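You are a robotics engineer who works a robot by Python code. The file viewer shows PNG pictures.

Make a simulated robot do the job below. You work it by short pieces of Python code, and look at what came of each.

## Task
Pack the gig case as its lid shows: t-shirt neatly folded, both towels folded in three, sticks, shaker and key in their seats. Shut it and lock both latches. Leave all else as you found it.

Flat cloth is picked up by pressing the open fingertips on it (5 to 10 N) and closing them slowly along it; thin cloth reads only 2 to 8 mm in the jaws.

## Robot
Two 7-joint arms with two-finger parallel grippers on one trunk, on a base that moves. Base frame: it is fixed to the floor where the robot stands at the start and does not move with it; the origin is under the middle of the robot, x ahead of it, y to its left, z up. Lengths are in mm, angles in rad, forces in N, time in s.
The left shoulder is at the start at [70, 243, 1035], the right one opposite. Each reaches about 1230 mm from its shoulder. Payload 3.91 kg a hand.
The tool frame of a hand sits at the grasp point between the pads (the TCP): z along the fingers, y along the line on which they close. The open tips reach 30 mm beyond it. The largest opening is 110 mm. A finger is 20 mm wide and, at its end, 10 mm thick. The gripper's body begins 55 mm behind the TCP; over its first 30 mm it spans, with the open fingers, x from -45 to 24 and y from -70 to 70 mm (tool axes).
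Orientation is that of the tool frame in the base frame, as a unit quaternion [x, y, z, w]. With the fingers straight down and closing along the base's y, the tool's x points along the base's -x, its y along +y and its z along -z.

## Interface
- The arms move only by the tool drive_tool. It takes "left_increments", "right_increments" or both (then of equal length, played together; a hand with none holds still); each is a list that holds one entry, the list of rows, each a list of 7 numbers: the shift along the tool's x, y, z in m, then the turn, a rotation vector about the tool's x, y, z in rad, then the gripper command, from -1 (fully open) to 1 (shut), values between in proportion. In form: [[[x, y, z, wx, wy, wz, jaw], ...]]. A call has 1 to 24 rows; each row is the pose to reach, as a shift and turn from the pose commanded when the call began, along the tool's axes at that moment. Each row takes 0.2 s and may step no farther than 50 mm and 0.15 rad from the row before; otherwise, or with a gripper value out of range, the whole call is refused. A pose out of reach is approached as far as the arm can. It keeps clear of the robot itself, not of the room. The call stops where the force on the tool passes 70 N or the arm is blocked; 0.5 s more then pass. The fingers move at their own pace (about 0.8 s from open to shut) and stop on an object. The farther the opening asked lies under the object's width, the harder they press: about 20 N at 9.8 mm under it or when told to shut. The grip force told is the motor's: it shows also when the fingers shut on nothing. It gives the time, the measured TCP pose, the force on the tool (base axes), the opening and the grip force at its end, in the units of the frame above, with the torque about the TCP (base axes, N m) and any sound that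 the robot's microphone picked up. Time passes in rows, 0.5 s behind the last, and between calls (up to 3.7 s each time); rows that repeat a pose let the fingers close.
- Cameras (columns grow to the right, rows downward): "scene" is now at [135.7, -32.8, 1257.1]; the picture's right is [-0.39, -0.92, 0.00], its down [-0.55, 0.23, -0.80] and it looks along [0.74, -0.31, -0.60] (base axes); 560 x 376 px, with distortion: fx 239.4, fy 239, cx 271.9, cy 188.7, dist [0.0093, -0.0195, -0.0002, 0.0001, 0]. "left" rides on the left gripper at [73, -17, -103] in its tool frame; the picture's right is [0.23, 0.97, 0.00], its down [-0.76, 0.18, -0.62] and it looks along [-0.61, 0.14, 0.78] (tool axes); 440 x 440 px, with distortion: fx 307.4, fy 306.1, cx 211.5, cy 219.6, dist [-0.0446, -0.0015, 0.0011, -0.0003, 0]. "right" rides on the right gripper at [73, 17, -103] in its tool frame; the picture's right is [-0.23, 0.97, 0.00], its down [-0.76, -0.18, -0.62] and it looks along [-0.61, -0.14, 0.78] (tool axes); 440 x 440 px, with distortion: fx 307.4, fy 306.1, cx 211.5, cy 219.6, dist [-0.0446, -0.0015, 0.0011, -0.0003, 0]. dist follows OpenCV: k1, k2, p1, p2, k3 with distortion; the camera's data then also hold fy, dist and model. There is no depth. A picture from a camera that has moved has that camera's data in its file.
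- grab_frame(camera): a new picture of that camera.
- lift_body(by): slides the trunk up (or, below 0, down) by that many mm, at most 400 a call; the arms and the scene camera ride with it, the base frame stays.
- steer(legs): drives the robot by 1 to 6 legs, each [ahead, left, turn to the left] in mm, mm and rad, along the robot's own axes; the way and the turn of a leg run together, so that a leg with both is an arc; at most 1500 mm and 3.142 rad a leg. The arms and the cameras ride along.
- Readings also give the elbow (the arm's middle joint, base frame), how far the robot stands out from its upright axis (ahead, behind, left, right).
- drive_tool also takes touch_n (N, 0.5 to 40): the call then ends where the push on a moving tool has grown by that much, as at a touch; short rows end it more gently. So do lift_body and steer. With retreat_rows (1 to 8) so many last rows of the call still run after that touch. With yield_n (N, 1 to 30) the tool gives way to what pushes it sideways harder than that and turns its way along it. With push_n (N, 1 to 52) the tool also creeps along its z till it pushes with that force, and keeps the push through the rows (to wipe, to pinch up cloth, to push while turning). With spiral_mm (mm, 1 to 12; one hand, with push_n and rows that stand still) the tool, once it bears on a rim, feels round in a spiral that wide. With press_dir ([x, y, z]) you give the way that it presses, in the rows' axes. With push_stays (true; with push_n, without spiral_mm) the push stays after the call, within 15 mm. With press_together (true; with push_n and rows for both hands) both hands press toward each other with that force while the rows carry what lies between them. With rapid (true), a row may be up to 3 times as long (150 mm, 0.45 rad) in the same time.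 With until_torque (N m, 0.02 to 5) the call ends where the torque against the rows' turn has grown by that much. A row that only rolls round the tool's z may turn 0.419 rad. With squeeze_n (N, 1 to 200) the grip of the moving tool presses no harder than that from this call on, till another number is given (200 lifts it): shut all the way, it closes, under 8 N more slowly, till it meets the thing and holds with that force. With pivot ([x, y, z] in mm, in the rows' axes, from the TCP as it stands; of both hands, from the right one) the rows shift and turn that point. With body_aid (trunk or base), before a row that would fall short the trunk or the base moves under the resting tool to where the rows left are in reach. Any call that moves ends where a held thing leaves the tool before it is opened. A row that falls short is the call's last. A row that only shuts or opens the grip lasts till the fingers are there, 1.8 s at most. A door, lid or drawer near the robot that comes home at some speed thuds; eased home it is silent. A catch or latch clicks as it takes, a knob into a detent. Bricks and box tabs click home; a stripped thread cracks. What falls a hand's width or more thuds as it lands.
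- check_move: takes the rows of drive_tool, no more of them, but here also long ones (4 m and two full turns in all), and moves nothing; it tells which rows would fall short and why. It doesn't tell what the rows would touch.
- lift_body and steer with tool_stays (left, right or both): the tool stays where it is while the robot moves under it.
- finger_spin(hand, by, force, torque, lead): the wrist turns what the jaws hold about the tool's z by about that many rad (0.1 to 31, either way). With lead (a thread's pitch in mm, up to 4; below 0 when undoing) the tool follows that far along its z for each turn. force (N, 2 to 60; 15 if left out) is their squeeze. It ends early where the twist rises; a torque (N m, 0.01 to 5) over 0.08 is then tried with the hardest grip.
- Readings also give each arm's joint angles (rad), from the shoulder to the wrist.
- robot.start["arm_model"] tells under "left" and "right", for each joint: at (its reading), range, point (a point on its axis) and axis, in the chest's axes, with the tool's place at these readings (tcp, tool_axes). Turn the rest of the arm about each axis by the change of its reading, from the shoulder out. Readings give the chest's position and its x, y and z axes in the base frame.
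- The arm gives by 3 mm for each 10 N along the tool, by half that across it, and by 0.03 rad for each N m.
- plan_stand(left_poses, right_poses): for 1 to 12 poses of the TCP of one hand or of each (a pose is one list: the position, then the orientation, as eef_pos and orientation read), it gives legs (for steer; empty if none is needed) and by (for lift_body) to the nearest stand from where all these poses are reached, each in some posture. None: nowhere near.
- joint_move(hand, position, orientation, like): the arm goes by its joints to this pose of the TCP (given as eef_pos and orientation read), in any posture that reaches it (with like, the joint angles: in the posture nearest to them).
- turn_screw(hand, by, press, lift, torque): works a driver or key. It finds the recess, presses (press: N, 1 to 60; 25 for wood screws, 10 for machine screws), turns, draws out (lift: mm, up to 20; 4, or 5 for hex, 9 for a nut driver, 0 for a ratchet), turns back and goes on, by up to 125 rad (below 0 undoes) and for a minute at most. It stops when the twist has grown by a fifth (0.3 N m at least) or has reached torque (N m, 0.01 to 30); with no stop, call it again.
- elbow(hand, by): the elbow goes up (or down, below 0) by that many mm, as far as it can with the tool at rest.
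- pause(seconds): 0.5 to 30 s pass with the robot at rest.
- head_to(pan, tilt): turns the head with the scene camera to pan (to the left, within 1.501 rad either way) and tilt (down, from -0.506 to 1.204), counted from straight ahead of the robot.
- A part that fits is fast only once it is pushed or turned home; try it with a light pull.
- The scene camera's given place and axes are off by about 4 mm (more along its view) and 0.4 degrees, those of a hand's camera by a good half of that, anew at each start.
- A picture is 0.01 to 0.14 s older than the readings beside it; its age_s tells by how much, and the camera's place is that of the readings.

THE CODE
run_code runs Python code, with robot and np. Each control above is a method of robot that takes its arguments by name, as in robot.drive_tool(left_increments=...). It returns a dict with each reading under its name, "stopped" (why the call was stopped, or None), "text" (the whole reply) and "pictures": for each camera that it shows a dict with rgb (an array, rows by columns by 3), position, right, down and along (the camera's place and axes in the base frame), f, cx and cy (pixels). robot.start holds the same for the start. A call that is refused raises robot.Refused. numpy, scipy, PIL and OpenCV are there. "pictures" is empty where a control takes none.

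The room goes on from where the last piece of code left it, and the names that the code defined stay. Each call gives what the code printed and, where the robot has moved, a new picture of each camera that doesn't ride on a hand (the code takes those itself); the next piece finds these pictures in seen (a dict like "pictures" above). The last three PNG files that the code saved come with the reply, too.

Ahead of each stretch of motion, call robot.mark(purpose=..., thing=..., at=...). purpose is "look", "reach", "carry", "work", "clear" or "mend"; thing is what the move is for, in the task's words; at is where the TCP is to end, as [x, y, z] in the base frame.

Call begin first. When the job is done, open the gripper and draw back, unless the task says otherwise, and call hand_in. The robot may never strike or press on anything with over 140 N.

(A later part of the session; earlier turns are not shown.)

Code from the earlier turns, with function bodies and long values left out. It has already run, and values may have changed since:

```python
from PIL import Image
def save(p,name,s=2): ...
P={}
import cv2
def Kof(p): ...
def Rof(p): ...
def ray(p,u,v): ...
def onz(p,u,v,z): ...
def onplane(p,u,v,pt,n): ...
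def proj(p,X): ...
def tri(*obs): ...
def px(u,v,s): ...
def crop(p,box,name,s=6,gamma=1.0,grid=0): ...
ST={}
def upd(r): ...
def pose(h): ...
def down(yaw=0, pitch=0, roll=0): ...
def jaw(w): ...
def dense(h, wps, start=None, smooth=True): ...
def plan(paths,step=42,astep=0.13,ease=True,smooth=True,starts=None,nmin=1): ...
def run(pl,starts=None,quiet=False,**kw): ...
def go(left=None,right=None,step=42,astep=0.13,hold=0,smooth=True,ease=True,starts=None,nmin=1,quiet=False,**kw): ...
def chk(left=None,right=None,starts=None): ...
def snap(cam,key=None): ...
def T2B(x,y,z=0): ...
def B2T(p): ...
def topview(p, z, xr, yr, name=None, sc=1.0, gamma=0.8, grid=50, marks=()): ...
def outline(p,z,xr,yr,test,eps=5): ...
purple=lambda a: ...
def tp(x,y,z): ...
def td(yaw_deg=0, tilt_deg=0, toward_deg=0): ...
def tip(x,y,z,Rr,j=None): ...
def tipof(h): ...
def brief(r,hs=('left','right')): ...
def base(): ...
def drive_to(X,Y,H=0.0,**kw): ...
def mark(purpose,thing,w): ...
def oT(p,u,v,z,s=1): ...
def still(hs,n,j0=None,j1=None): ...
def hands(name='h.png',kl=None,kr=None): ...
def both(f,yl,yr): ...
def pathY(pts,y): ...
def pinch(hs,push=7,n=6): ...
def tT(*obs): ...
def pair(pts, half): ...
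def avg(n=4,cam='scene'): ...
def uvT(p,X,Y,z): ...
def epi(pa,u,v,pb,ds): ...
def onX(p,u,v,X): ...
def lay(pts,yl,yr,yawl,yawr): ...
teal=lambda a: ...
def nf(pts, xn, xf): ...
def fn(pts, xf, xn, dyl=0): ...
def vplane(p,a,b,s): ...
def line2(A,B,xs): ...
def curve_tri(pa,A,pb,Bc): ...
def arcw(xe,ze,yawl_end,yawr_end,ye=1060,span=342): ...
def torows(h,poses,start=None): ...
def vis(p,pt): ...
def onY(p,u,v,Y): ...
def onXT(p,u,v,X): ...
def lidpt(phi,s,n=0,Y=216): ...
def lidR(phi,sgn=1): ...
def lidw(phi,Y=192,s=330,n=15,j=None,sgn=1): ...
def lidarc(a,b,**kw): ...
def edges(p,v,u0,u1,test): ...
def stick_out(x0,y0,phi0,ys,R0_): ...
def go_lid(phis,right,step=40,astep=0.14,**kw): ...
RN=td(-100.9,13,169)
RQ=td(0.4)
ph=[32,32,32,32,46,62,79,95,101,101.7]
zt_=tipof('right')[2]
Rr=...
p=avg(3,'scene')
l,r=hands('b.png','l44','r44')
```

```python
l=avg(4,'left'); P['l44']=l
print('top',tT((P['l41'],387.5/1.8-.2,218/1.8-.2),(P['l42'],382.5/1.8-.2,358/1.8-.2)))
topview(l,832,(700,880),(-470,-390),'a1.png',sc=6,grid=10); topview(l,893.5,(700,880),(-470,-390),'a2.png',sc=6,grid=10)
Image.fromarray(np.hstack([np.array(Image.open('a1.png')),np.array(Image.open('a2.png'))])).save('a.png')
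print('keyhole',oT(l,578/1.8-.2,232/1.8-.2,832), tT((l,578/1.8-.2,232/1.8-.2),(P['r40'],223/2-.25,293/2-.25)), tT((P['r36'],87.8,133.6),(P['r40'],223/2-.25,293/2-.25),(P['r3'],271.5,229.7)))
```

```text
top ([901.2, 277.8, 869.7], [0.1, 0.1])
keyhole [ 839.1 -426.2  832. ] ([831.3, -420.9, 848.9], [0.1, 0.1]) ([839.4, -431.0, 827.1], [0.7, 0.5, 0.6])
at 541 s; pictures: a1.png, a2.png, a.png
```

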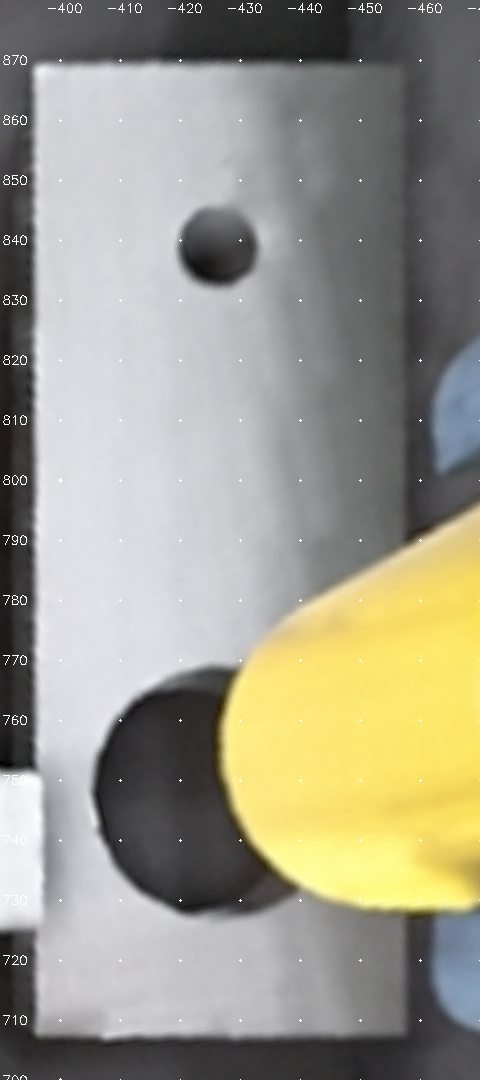

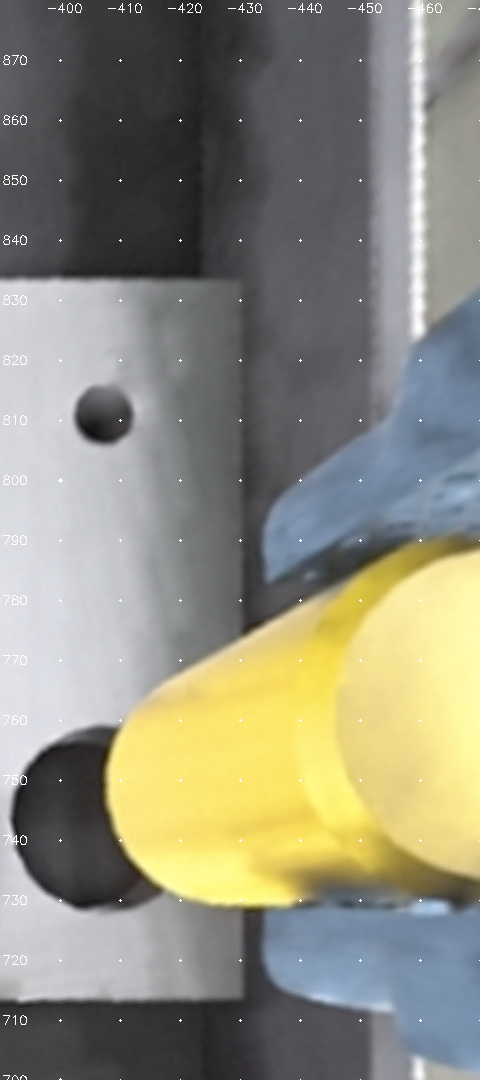

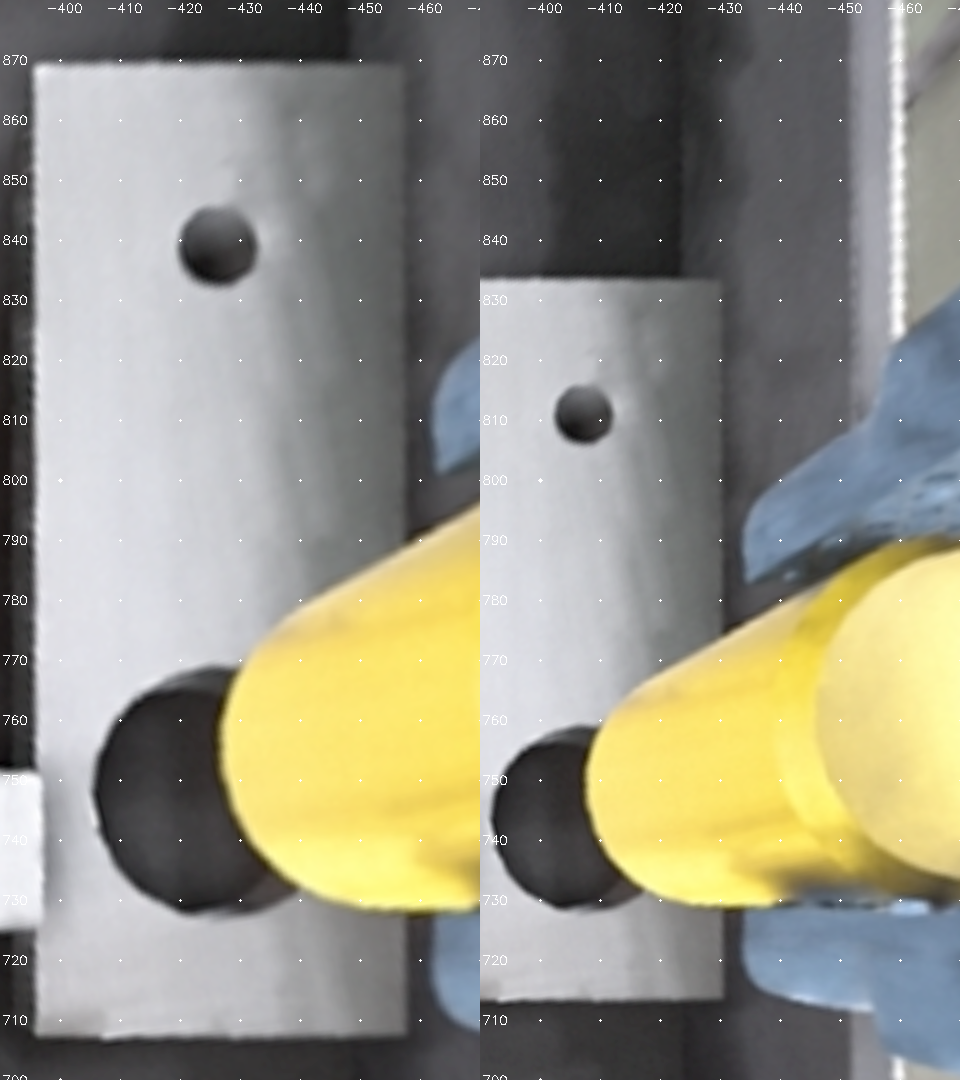

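```python
go(left=[tip(748.8,-426.6,884,td(-90))],step=26)
P['l45']=snap('left')
go(left=[tip(748.8,-426.6,848,td(-90))],step=5,touch_n=5)
P['l46']=snap('left')
Image.fromarray(cv2.resize(np.hstack([P['l45']['rgb'],P['l46']['rgb']]).astype(np.uint8),None,fx=1.8,fy=1.8,interpolation=cv2.INTER_CUBIC)).save('c.png')
```

```text
t=542.3 stopped=None
 left tipT [ 748.7 -426.5  883.6] zdir [(0.0), (0.0), (-1.0)] xdir [(0.0), (1.0), (0.0)] F_T [ 0.   0.1 -1.1] Tq [-0.01, -0.01, 0.0] w 38.9 g 19.7 elbowT [ 763.   80. 1098.] j [0.998, -0.005, -1.567, 1.686, 0.995, -1.634, 0.105]
 left joints allow a turn about the tool's z of: [3.142, -3.316]
t=543.5 stopped=stopped in row 4 (left hand): the force on the tool changed by as much as was asked; the commanded pose now lies on the row's line, as far along as the tool got
 left tipT [ 749.4 -426.7  879.4] zdir [(0.0), (0.0), (-1.0)] xdir [(0.0), (1.0), (0.0)] F_T [-0.2  1.7 -0.3] Tq [0.13, -0.03, 0.01] w 38.9 g 20.2 elbowT [ 762.   79. 1096.] j [0.995, -0.007, -1.571, 1.679, 0.991, -1.632, 0.101]
 left joints allow a turn about the tool's z of: [3.142, -2.967] | stopped in row 4 (left hand): the force on the tool changed by as much as was asked; the commanded pose now lies on the row's line, as far along as the tool got
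at 544 s; pictures: scene, c.png
```

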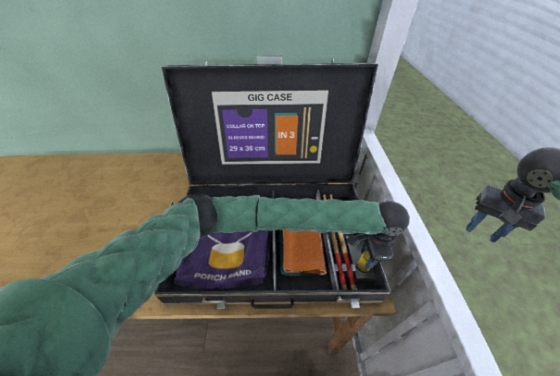

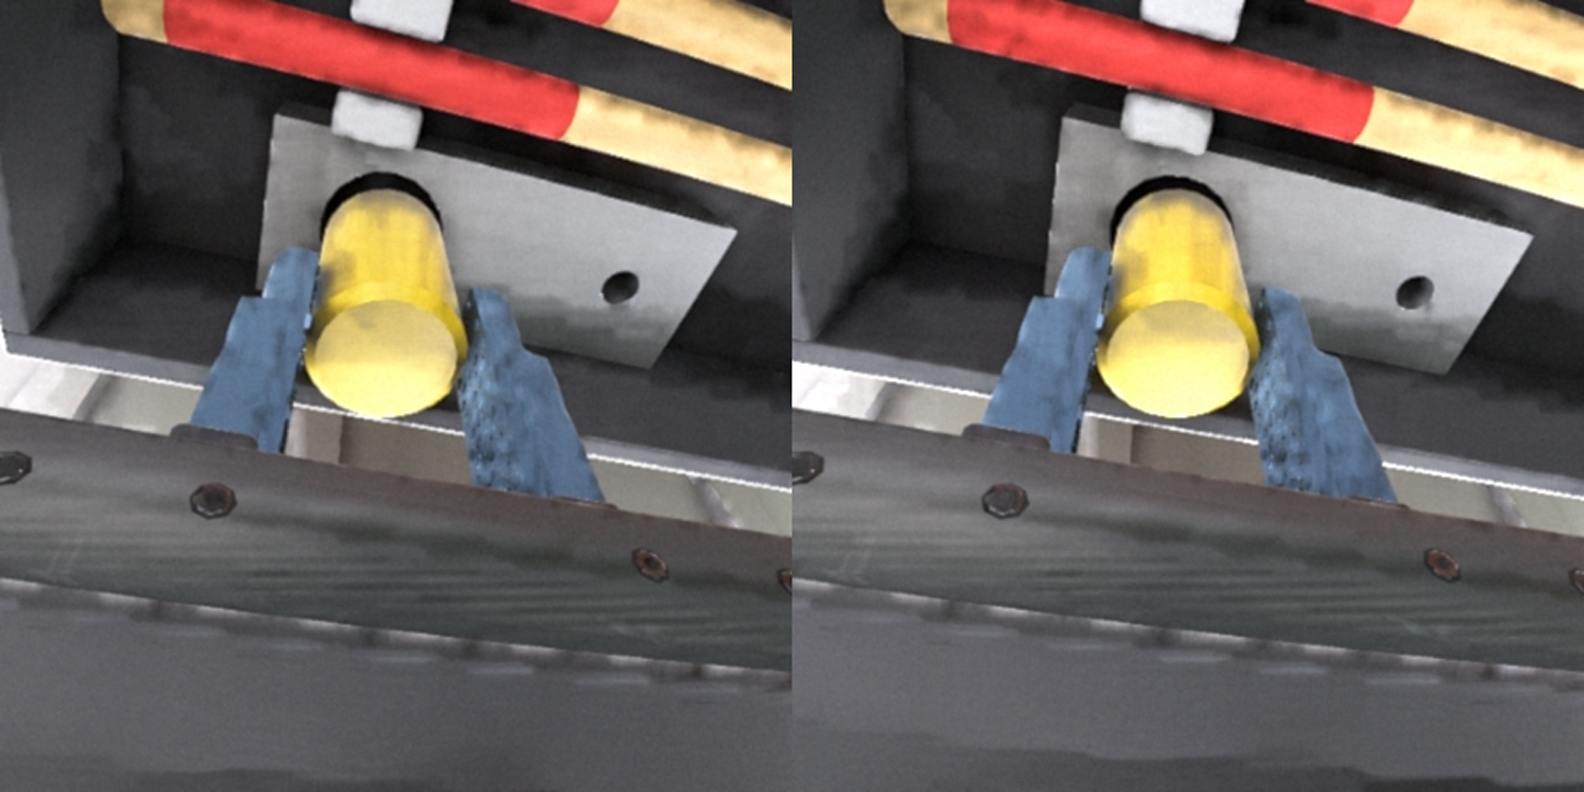

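```python
f=lambda u,v:(u/1.8-.22,v/1.8-.22)
print('keyhole',tT((P['l44'],*f(578,232)),(P['l45'],*f(620,287))),'corner',tT((P['l44'],*f(672,182)),(P['l45'],*f(737,231))),tT((P['l44'],*f(296,84)),(P['l45'],*f(275,114))))
ims=[]
for k,z in (('l44',836),('l46',836),('l46',838)):
    topview(P[k],z,(715,785),(-460,-390),'t.png',sc=8,grid=10); ims.append(np.array(Image.open('t.png')))
Image.fromarray(np.hstack(ims)).save('a.png')
```

```text
keyhole ([839.1, -426.1, 832.2], [0.1, 0.1]) corner ([866.8, -395.1, 835.4], [0.0, 0.0]) ([708.9, -394.0, 841.7], [0.2, 0.2])
at 544 s; pictures: t.png, a.png
```

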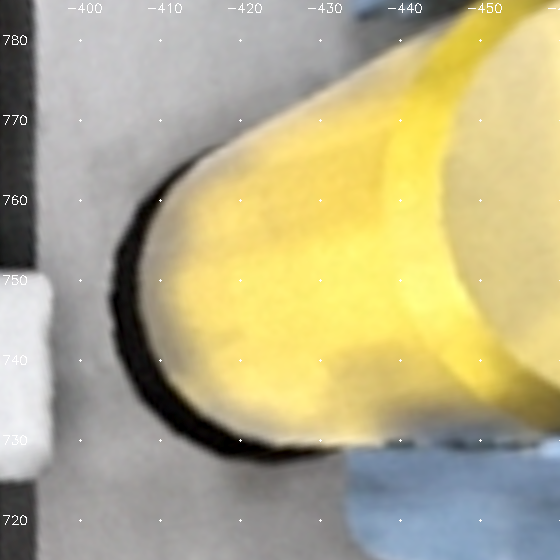

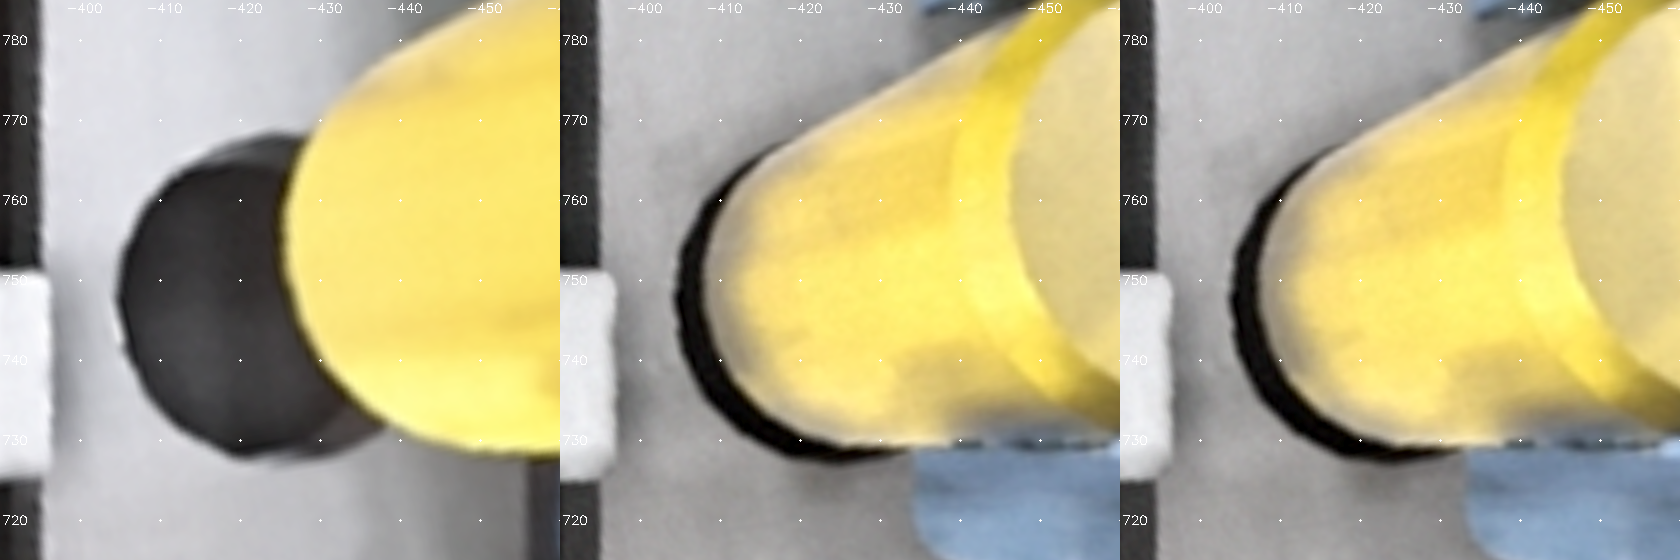

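```python
go(left=[tip(748.3,-424.5,879.6,td(-90)),tip(748.2,-424.4,848,td(-90))],step=4,touch_n=5,smooth=False,ease=False)
save(snap('left','l47'),'b.png',2)
```

```text
t=545.8 stopped=stopped in row 9 (left hand): the force on the tool changed by as much as was asked; the commanded pose now lies on the row's line, as far along as the tool got
 left tipT [ 747.  -424.6  857. ] zdir [(0.0), (0.0), (-1.0)] xdir [(0.0), (1.0), (0.0)] F_T [-0.4 -0.3 -0.3] Tq [0.01, -0.03, 0.0] w 38.9 g 19.8 elbowT [ 756.   83. 1086.] j [0.974, -0.002, -1.587, 1.663, 0.967, -1.604, 0.093]
 left joints allow a turn about the tool's z of: [3.142, -2.967] | stopped in row 9 (left hand): the force on the tool changed by as much as was asked; the commanded pose now lies on the row's line, as far along as the tool got
at 546 s; pictures: scene, b.png
```

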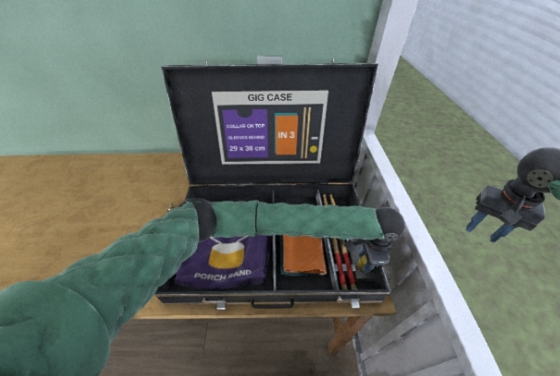

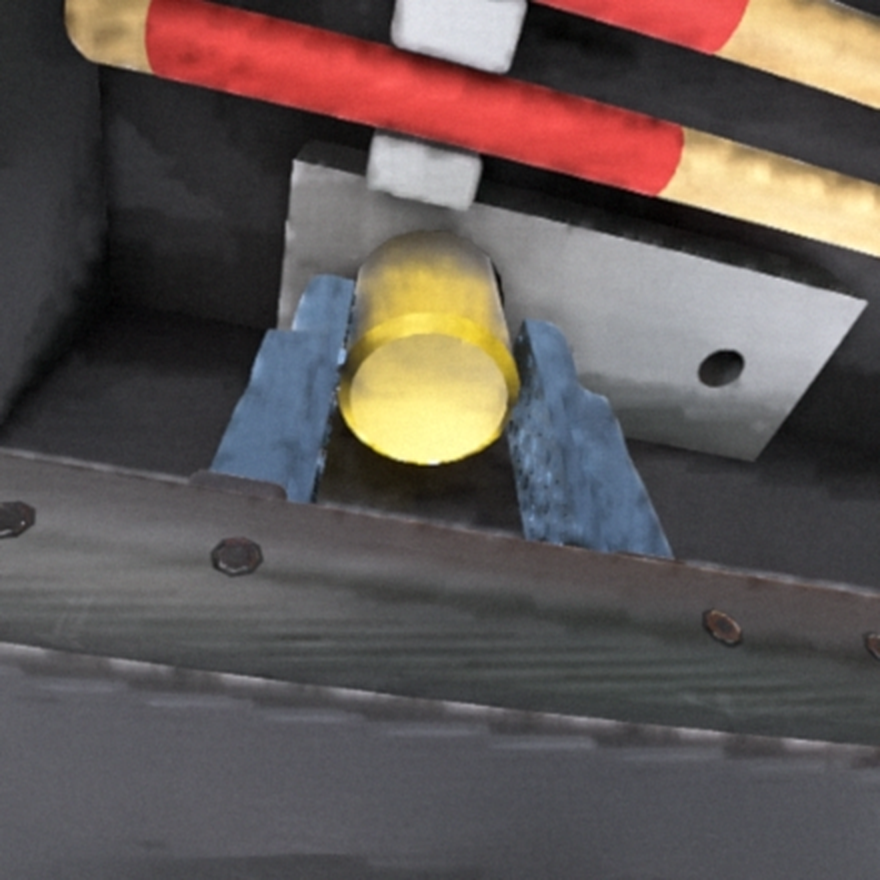

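```python
mark('clear','shaker',tip(747.3,-424.6,915,td(-90)))
go(left=[tip(747.3,-424.6,857.5,td(-90),jaw(48))],quiet=True)
L=[tip(747.5,-424,905,td(-90),jaw(48)),tip(780,-340,970,td(-80),jaw(42)),tip(880,-40,990,td(-42),jaw(32)),tip(975,230,960,td(-6),jaw(26)),tip(999,284,895,td(0),jaw(24))]
r=chk(left=L)
if 'every row' in r['text']:
    mark('reach','key',tip(1000,284,842,td(0)))
    go(left=L,step=46)
l=avg(3,'left'); P['l48']=l; save(l,'b.png',2); crop(l,(160,70,270,200),'a.png',s=8,gamma=0.9,grid=10); crop(P['l41'],(170,155,235,245),'c.png',s=11,gamma=0.9,grid=5)
```

```text
every row is in reach
t=550.9 stopped=None
 left tipT [996.5 285.5 892. ] zdir [(-0.0), (-0.01), (-1.0)] xdir [(-1.0), (-0.0), (0.0)] F_T [-0.2 -0.2 -0.3] Tq [0.02, -0.04, 0.0] w 25.9 g 0.1 elbowT [ 569.  551. 1182.] j [0.834, 0.976, -1.075, 1.677, 1.173, -1.466, 0.632]
 left joints allow a turn about the tool's z of: [3.665, -2.443]
at 551 s; pictures: scene, b.png, a.png, c.png
```

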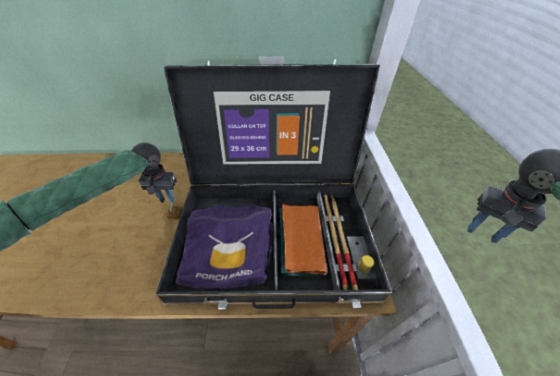

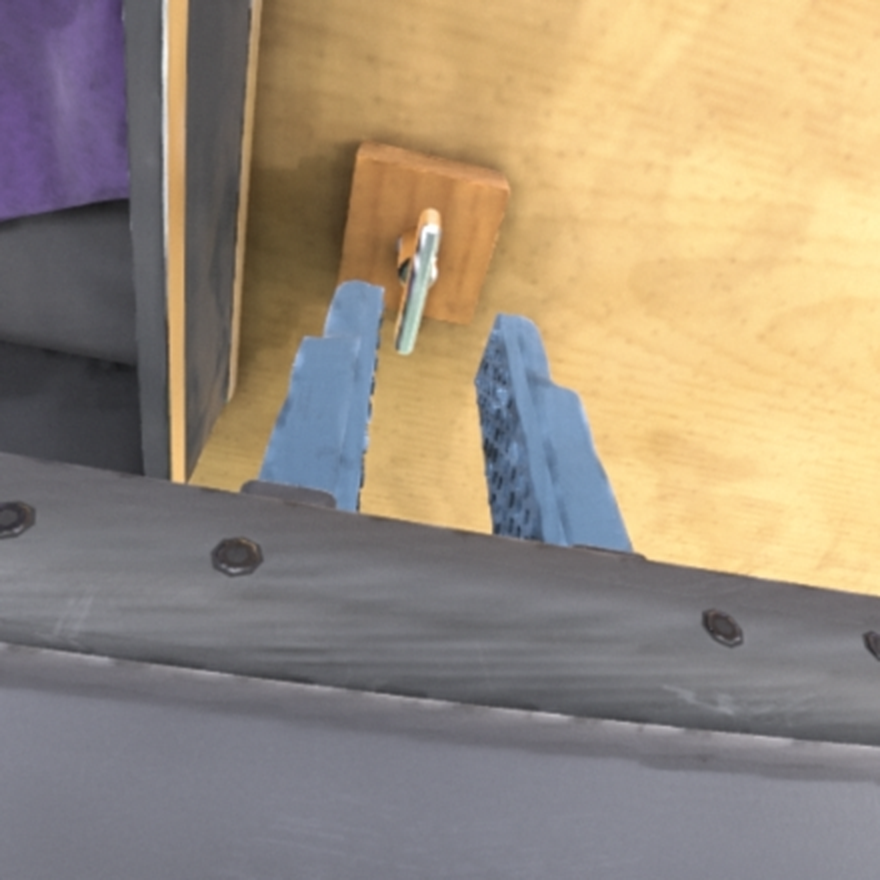

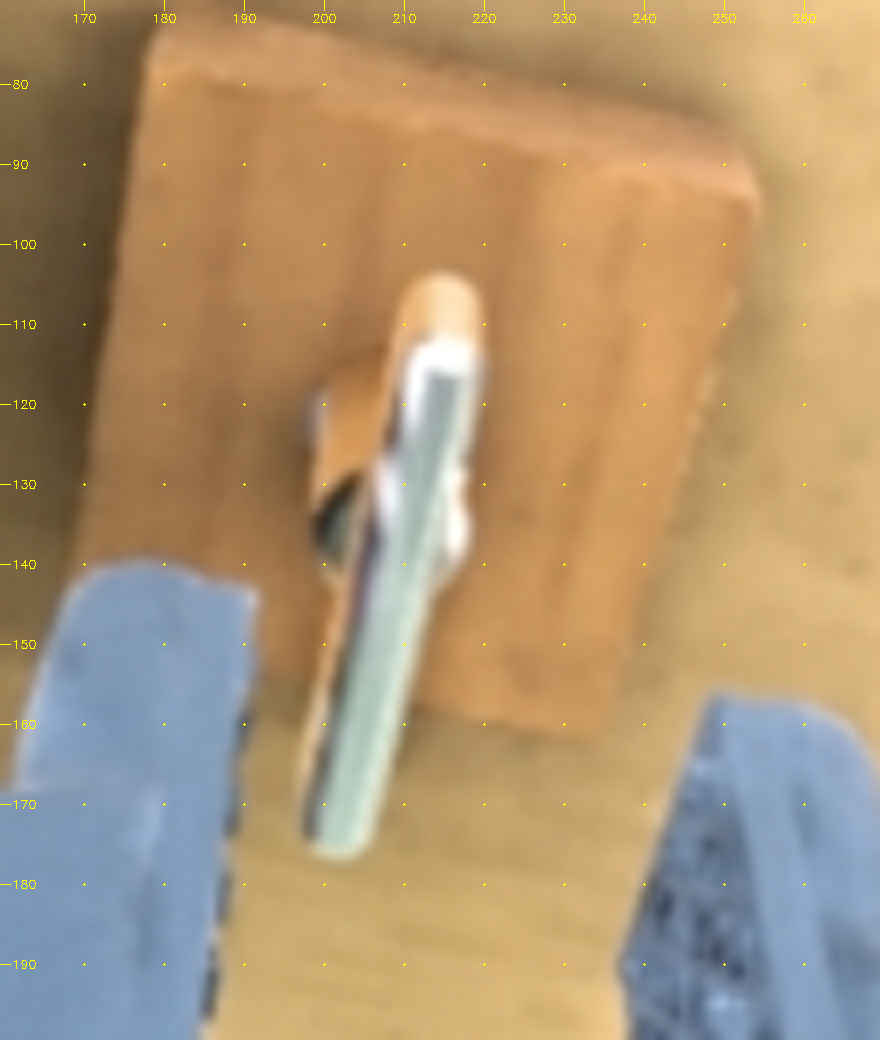

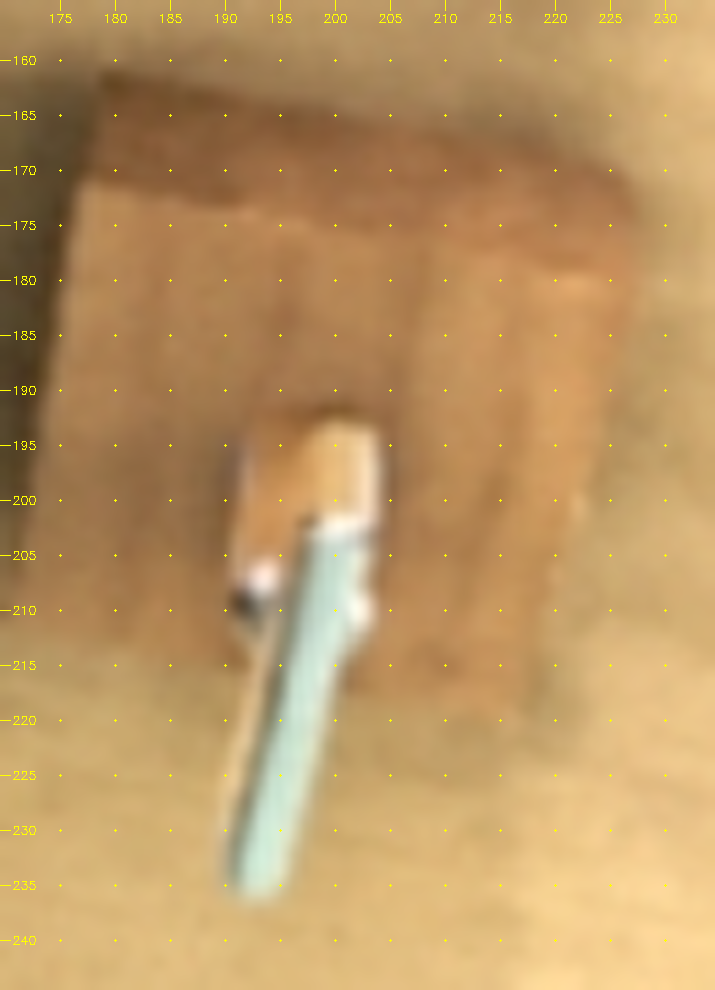

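```python
a,b=P['l48'],P['l41']
print('far end top',tT((a,202,175),(b,193,235.3)),'near end top',tT((a,215,114.5),(b,200.5,202.8)),'near end bottom',tT((a,214.7,104),(b,200.5,192.8)))
print('block',tT((a,233.5,162),(b,216.5,219.5)),tT((a,177.5,78.5),(b,177,171)),tT((a,254.5,94.5),(b,226.5,181)))
print('stem top',tT((a,208.5,136),(b,197,210)),'stem dia',np.linalg.norm(oT(a,198.7,135,840)-oT(a,218.2,137,840)))
print('key hole',[oT(P['l47'],721/2-.25,369/2-.25,z) for z in (835,836)],[oT(P['l44'],*f(578,232),z) for z in (835,836)],[oT(P['l45'],*f(620,287),z) for z in (835,836)])
q=proj(P['l9'],tp(1000,282,840))[0]; print(q); u,v=int(q[0]),int(q[1]); crop(P['l9'],(u-25,v-25,u+25,v+25),'a.png',s=16,gamma=0.8,grid=5)
```

```text
far end top ([1017.8, 284.6, 859.7], [0.0, 0.0]) near end top ([979.3, 283.6, 859.3], [0.1, 0.1]) near end bottom ([978.0, 283.0, 845.7], [0.0, 0.0])
block ([1023.8, 309.0, 820.8], [0.4, 0.4]) ([975.7, 258.4, 819.7], [0.1, 0.1]) ([972.5, 307.1, 824.8], [0.5, 0.5])
stem top ([998.0, 283.9, 845.4], [0.1, 0.1]) stem dia 12.423311744622595
key hole [array([ 837.7, -425.4,  835. ]), array([ 837. , -424.9,  836. ])] [array([ 837.8, -425.3,  835. ]), array([ 837.3, -425. ,  836. ])] [array([ 837.5, -424.9,  835. ]), array([ 836.9, -424.5,  836. ])]
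[126.4  81.6]
at 551 s; pictures: a.png
```

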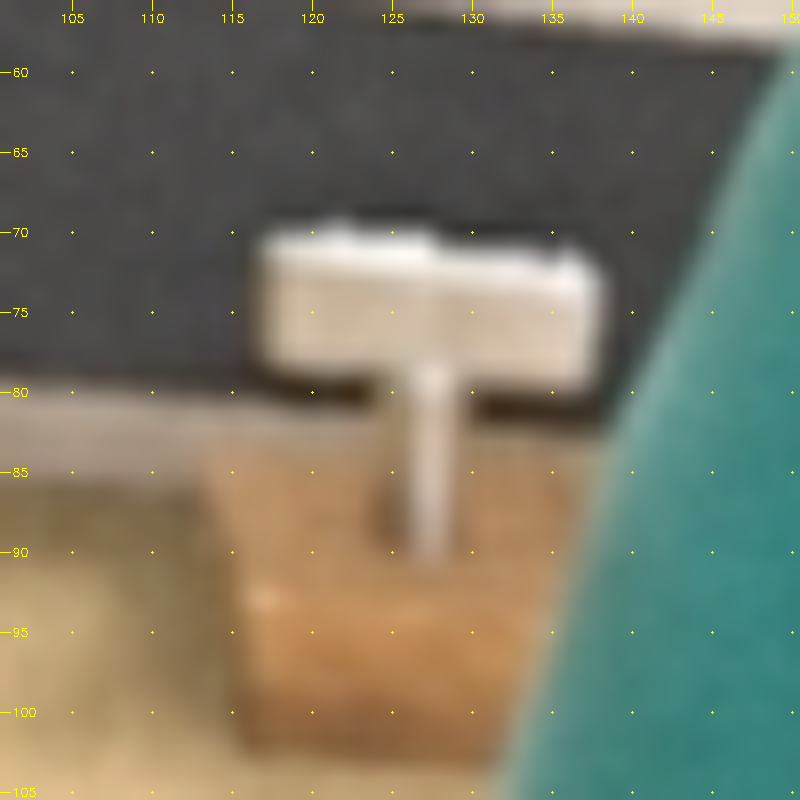

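```python
RK=td(1.3)
go(left=[tip(998.5,284.1,868,RK,jaw(20)),tip(998.5,284.1,847.8,RK,jaw(16))],step=20)
P['l49']=snap('left')
r=upd(robot.drive_tool(**still(('left',),1,None,1.0))); brief(r,('left',))
if 2.5<ST['left_gripper_width']<8:
    mark('carry','key',tip(837.3,-424.9,858,td(-90)))
    t=tipof('left'); go(left=[tip(t[0],t[1],885,RK)],step=14)
P['l50']=snap('left')
Image.fromarray(cv2.resize(np.hstack([P['l49']['rgb'],P['l50']['rgb']]).astype(np.uint8),None,fx=1.8,fy=1.8,interpolation=cv2.INTER_CUBIC)).save('c.png')
```

```text
t=552.0 stopped=None
 left tipT [998.6 283.6 848.1] zdir [(0.0), (0.0), (-1.0)] xdir [(-1.0), (-0.03), (-0.0)] F_T [-0.1 -0.2 -0.5] Tq [0.03, -0.03, 0.0] w 15.8 g 0.0 elbowT [ 571.  541. 1163.] j [0.798, 0.944, -1.089, 1.627, 1.129, -1.421, 0.641]
 left joints allow a turn about the tool's z of: [3.665, -2.443]
t=552.8 stopped=None
 left tipT [998.7 283.6 847.9] zdir [(0.0), (0.0), (-1.0)] xdir [(-1.0), (-0.03), (-0.0)] F_T [-0.1 -0.1 -0.4] Tq [0.0, -0.05, 0.0] w 5.0 g 20.3 elbowT [ 571.  540. 1163.] j [0.798, 0.942, -1.089, 1.627, 1.129, -1.421, 0.641]
 left joints allow a turn about the tool's z of: [3.665, -2.443]
t=554.1 stopped=None
 left tipT [998.9 283.3 885.3] zdir [(-0.0), (-0.0), (-1.0)] xdir [(-1.0), (-0.02), (0.0)] F_T [-0.3 -0.  -1. ] Tq [0.01, -0.05, -0.01] w 5.0 g 19.8 elbowT [ 570.  547. 1176.] j [0.822, 0.963, -1.066, 1.667, 1.155, -1.466, 0.644]
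 left joints allow a turn about the tool's z of: [3.665, -2.443]
at 554 s; pictures: scene, c.png
```

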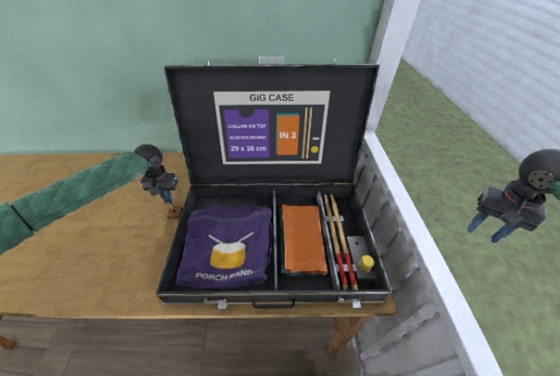

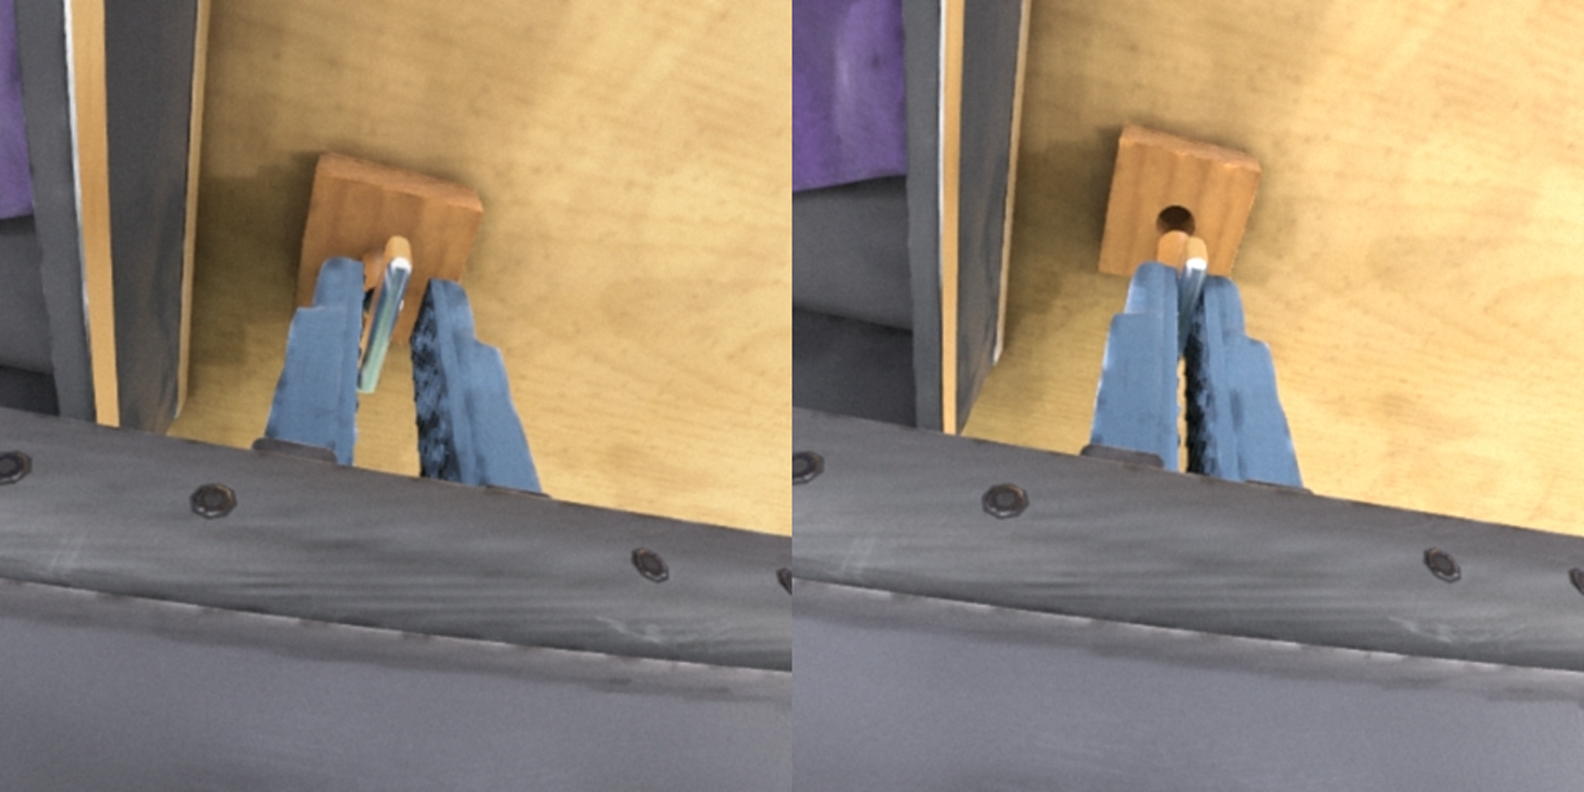

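```python
RK2=td(-89.6)
L=[tip(995,265,945,RK),tip(975,170,980,td(-10)),tip(900,-110,990,td(-50)),tip(848,-370,960,td(-85)),tip(837.3,-424.9,925,RK2),tip(837.3,-424.9,900,RK2)]
r=chk(left=L)
if 'every row' in r['text']: go(left=L,step=44)
l=avg(4,'left'); P['l51']=l
crop(P['l50'],(180,90,250,160),'a1.png',s=10,gamma=0.9,grid=5); crop(l,(180,90,250,160),'a2.png',s=10,gamma=0.9,grid=5)
Image.fromarray(np.hstack([np.array(Image.open('a1.png')),np.array(Image.open('a2.png'))])).save('a.png'); save(l,'b.png',2)
```

```text
every row is in reach
t=558.5 stopped=None
 left tipT [ 837.5 -424.6  899.6] zdir [(0.0), (-0.0), (-1.0)] xdir [(-0.0), (1.0), (-0.0)] F_T [ 0.1  0.4 -0.9] Tq [-0.04, -0.02, 0.0] w 5.0 g 20.4 elbowT [ 778.   80. 1122.] j [1.045, -0.005, -1.506, 1.552, 1.035, -1.613, -0.035]
 left joints allow a turn about the tool's z of: [2.967, -3.316]
at 558 s; pictures: scene, a2.png, a.png, b.png
```

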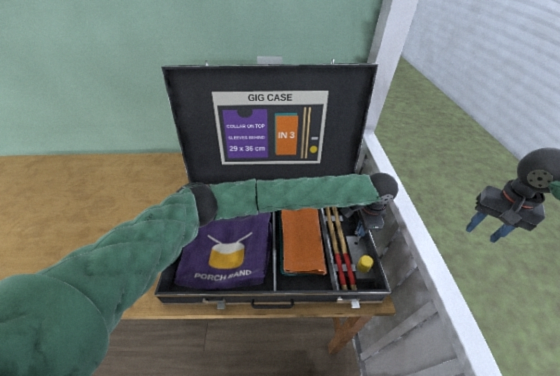

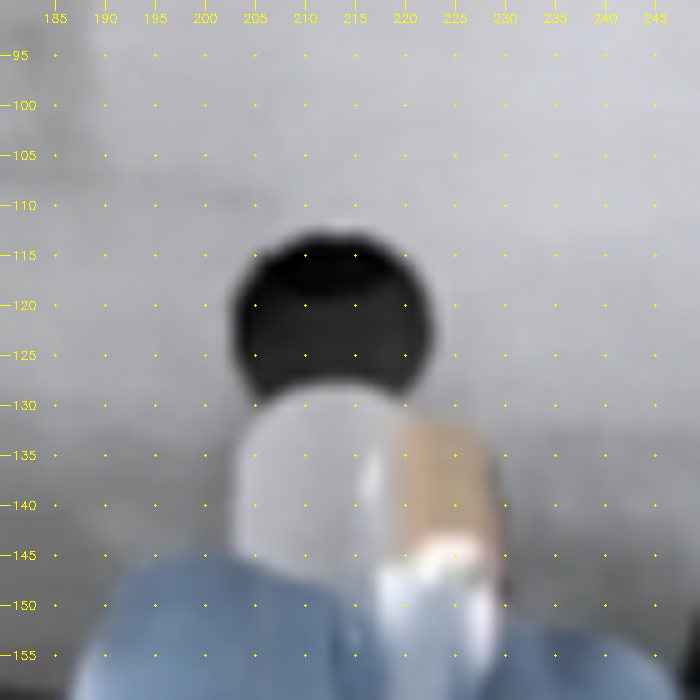

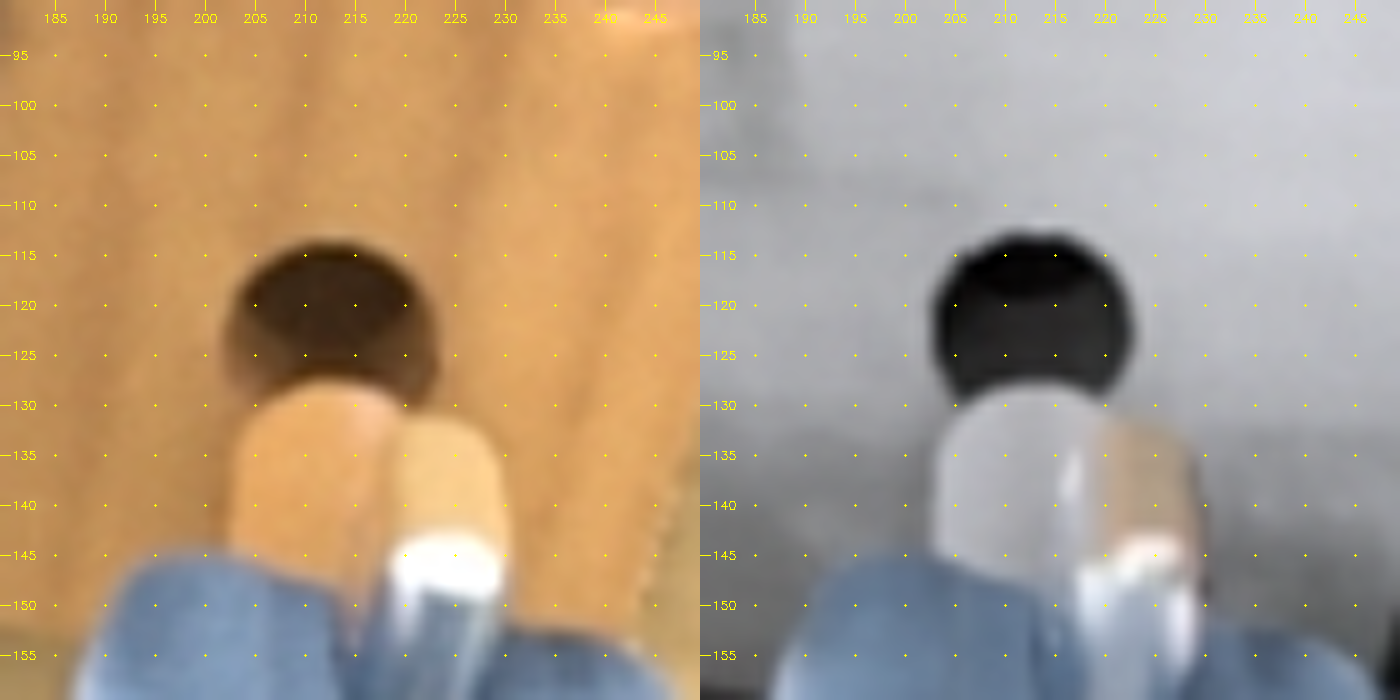

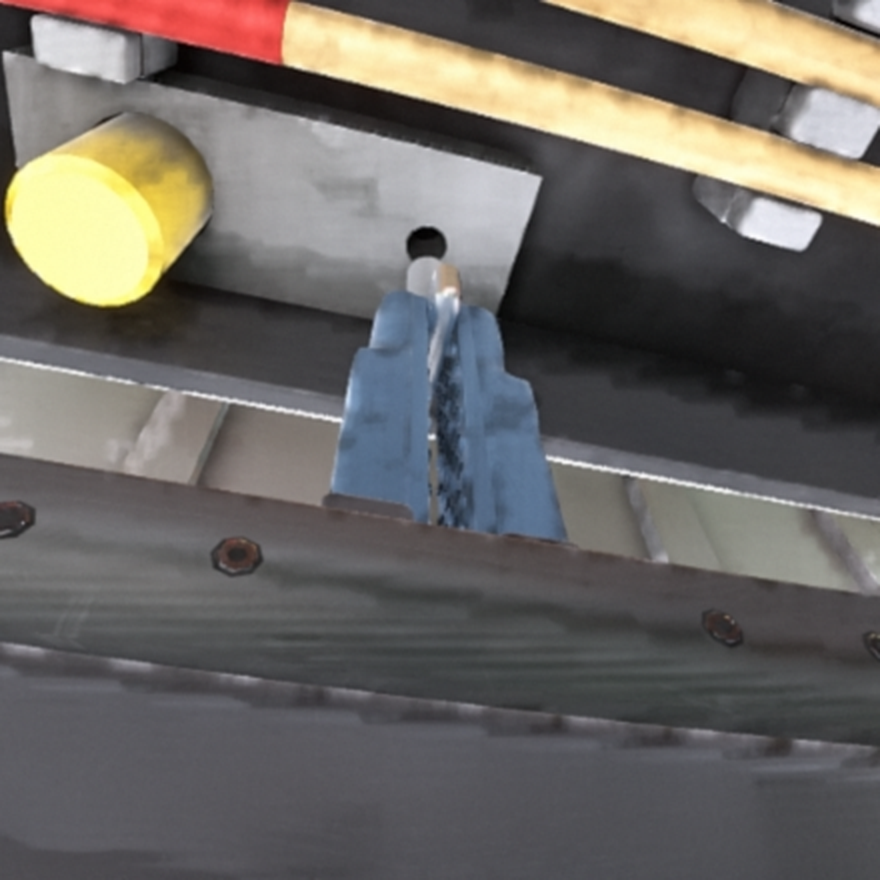

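```python
go(left=[tip(837.5,-423.9,888,RK2),tip(837.5,-423.9,850,RK2)],step=4,touch_n=3,smooth=False,ease=False)
l=avg(2,'left'); P['l52']=l; crop(l,(160,90,270,200),'a.png',s=8,gamma=0.9,grid=5)
```

```text
t=561.8 stopped=stopped in row 13 (left hand): the force on the tool changed by as much as was asked; the commanded pose now lies on the row's line, as far along as the tool got
 left tipT [ 837.1 -424.   854.1] zdir [(-0.01), (0.0), (-1.0)] xdir [(-0.01), (1.0), (0.0)] F_T [-0.3 -0.   0.2] Tq [0.0, -0.02, 0.0] w 5.0 g 20.3 elbowT [ 766.   78. 1102.] j [1.005, -0.009, -1.529, 1.497, 1.005, -1.567, -0.058]
 left joints allow a turn about the tool's z of: [2.967, -3.316] | stopped in row 13 (left hand): the force on the tool changed by as much as was asked; the commanded pose now lies on the row's line, as far along as the tool got
at 562 s; pictures: scene, a.png
```

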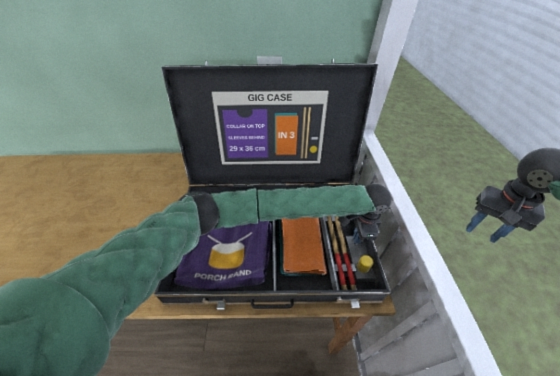

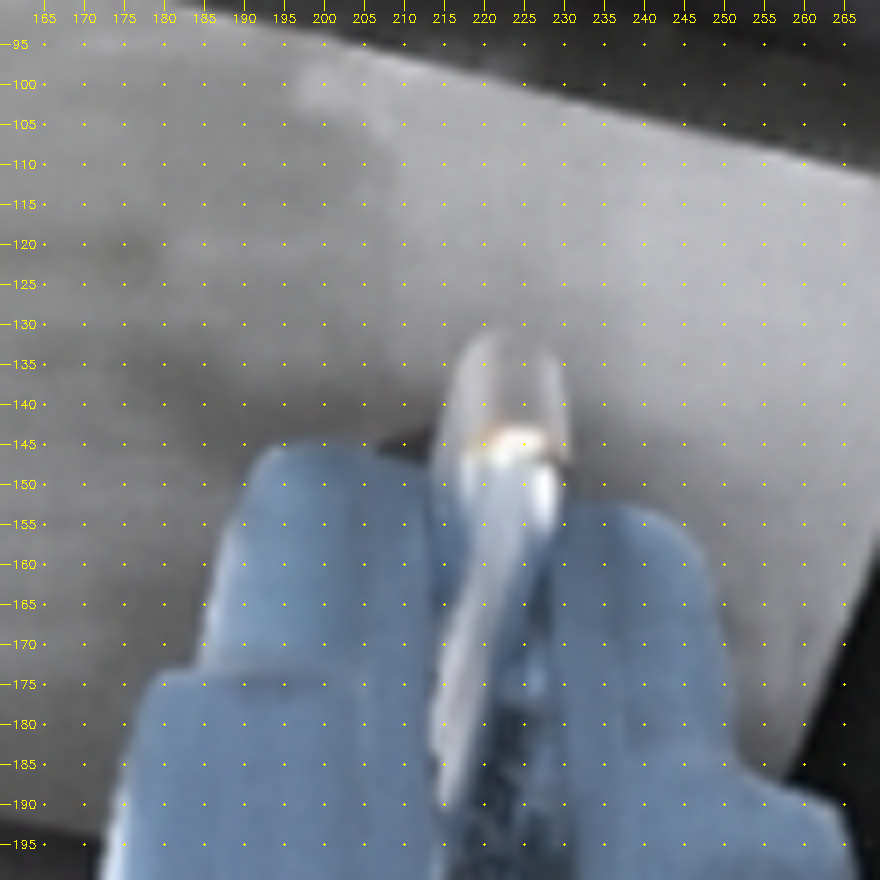

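```python
crop(P['s39'],(190,232,380,315),'a.png',s=8,gamma=0.8,grid=10)
ims=[]
for k,box in (('s38',(250,48,295,73)),('s40',(250,56,295,81)),('s42',(250,48,295,73))):
    crop(P[k],box,'t.png',s=12,gamma=0.9,grid=5); ims.append(np.array(Image.open('t.png')))
Image.fromarray(np.hstack(ims)).save('b.png')
for k,p in P.items():
    for nm,pt in (('Llatch',(630,50,850)),('Rlatch',(630,-360,850))):
        q=vis(p,pt)
        if q is not None and B2T(p['position'])[0]<640: print(k,nm,B2T(p['position']).round(),q.round(),round(np.linalg.norm(p['position']-tp(*pt))))
```

```text
s0 Llatch [ 127.  -59. 1257.] [103. 239.] 656
s0 Rlatch [ 127.  -59. 1257.] [260. 180.] 714
l0 Llatch [ 611. -114. 1166.] [396.  22.] 357
s1 Llatch [ 134.   30. 1261.] [351. 220.] 644
s1 Rlatch [ 134.   30. 1261.] [556. 279.] 753
s2 Llatch [ 146.  -17. 1289.] [221. 302.] 656
s2 Rlatch [ 146.  -17. 1289.] [380. 289.] 738
s3 Llatch [ 327.  741. 1504.] [515. 273.] 998
s4 Llatch [ 445.  697. 1504.] [523. 313.] 938
s5 Llatch [ 447.  698. 1503.] [524. 313.] 938
s6 Llatch [ 451.  698. 1502.] [525. 313.] 936
s7 Llatch [ 329.   50. 1607.] [271. 285.] 814
s7 Rlatch [ 329.   50. 1607.] [401. 284.] 912
s8 Llatch [ 326.   50. 1608.] [271. 285.] 816
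s8 Rlatch [ 326.   50. 1608.] [400. 284.] 913
s14 Llatch [ 433.  828. 1604.] [535. 316.] 1101
s15 Llatch [ 345.   45. 1601.] [271. 290.] 803
s15 Rlatch [ 345.   45. 1601.] [404. 291.] 900
s16 Llatch [ 436.  853. 1601.] [544. 317.] 1117
s17 Llatch [ 438.  851. 1601.] [544. 317.] 1115
s18 Llatch [ 438.  850. 1600.] [544. 317.] 1114
s19 Llatch [ 436.  850. 1601.] [544. 317.] 1114
s20 Llatch [ 379. -145. 1602.] [206. 301.] 816
s20 Rlatch [ 379. -145. 1602.] [343. 300.] 821
s21 Llatch [ 374. -144. 1602.] [206. 301.] 818
s21 Rlatch [ 374. -144. 1602.] [343. 299.] 824
s22 Llatch [ 387.  861. 1602.] [535. 299.] 1132
s23 Llatch [ 387.  861. 1602.] [535. 299.] 1132
s24 Llatch [ 387.  861. 1602.] [535. 299.] 1132
s25 Llatch [ 389.  860. 1601.] [535. 299.] 1131
s26 Llatch [ 389.  860. 1602.] [535. 299.] 1132
s27 Llatch [ 389.  860. 1602.] [535. 299.] 1132
s28 Llatch [ 392.  863. 1602.] [535. 300.] 1133
s29 Llatch [ 392.  863. 1602.] [535. 300.] 1133
s30 Llatch [ 392.  864. 1602.] [536. 300.] 1133
s31 Llatch [ 387.  863. 1602.] [535. 299.] 1134
s32 Llatch [ 393.  862. 1602.] [536. 300.] 1132
s33 Llatch [ 392.  864. 1601.] [536. 299.] 1133
s34 Llatch [ 391.  861. 1598.] [536. 299.] 1129
s35 Llatch [ 385. -120. 1598.] [214. 303.] 805
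s35 Rlatch [ 385. -120. 1598.] [352. 302.] 822
s36 Llatch [ 386. -122. 1598.] [214. 303.] 806
s36 Rlatch [ 386. -122. 1598.] [352. 302.] 822
s37 Llatch [ 386. -119. 1598.] [214. 303.] 805
s37 Rlatch [ 386. -119. 1598.] [352. 302.] 823
s38 Llatch [ 384. -120. 1598.] [214. 303.] 805
s38 Rlatch [ 384. -120. 1598.] [352. 302.] 823
s39 Llatch [ 383. -116. 1598.] [215. 303.] 805
s39 Rlatch [ 383. -116. 1598.] [353. 302.] 825
s40 Llatch [ 384. -118. 1598.] [215. 303.] 806
s40 Rlatch [ 384. -118. 1598.] [353. 302.] 824
s41 Llatch [ 384. -118. 1598.] [214. 303.] 805
s41 Rlatch [ 384. -118. 1598.] [352. 302.] 824
s42 Llatch [ 378. -121. 1599.] [214. 302.] 808
s42 Rlatch [ 378. -121. 1599.] [352. 301.] 825
s43 Llatch [ 380. -129. 1597.] [213. 302.] 808
s43 Rlatch [ 380. -129. 1597.] [350. 301.] 821
at 562 s; pictures: a.png, t.png, b.png
```

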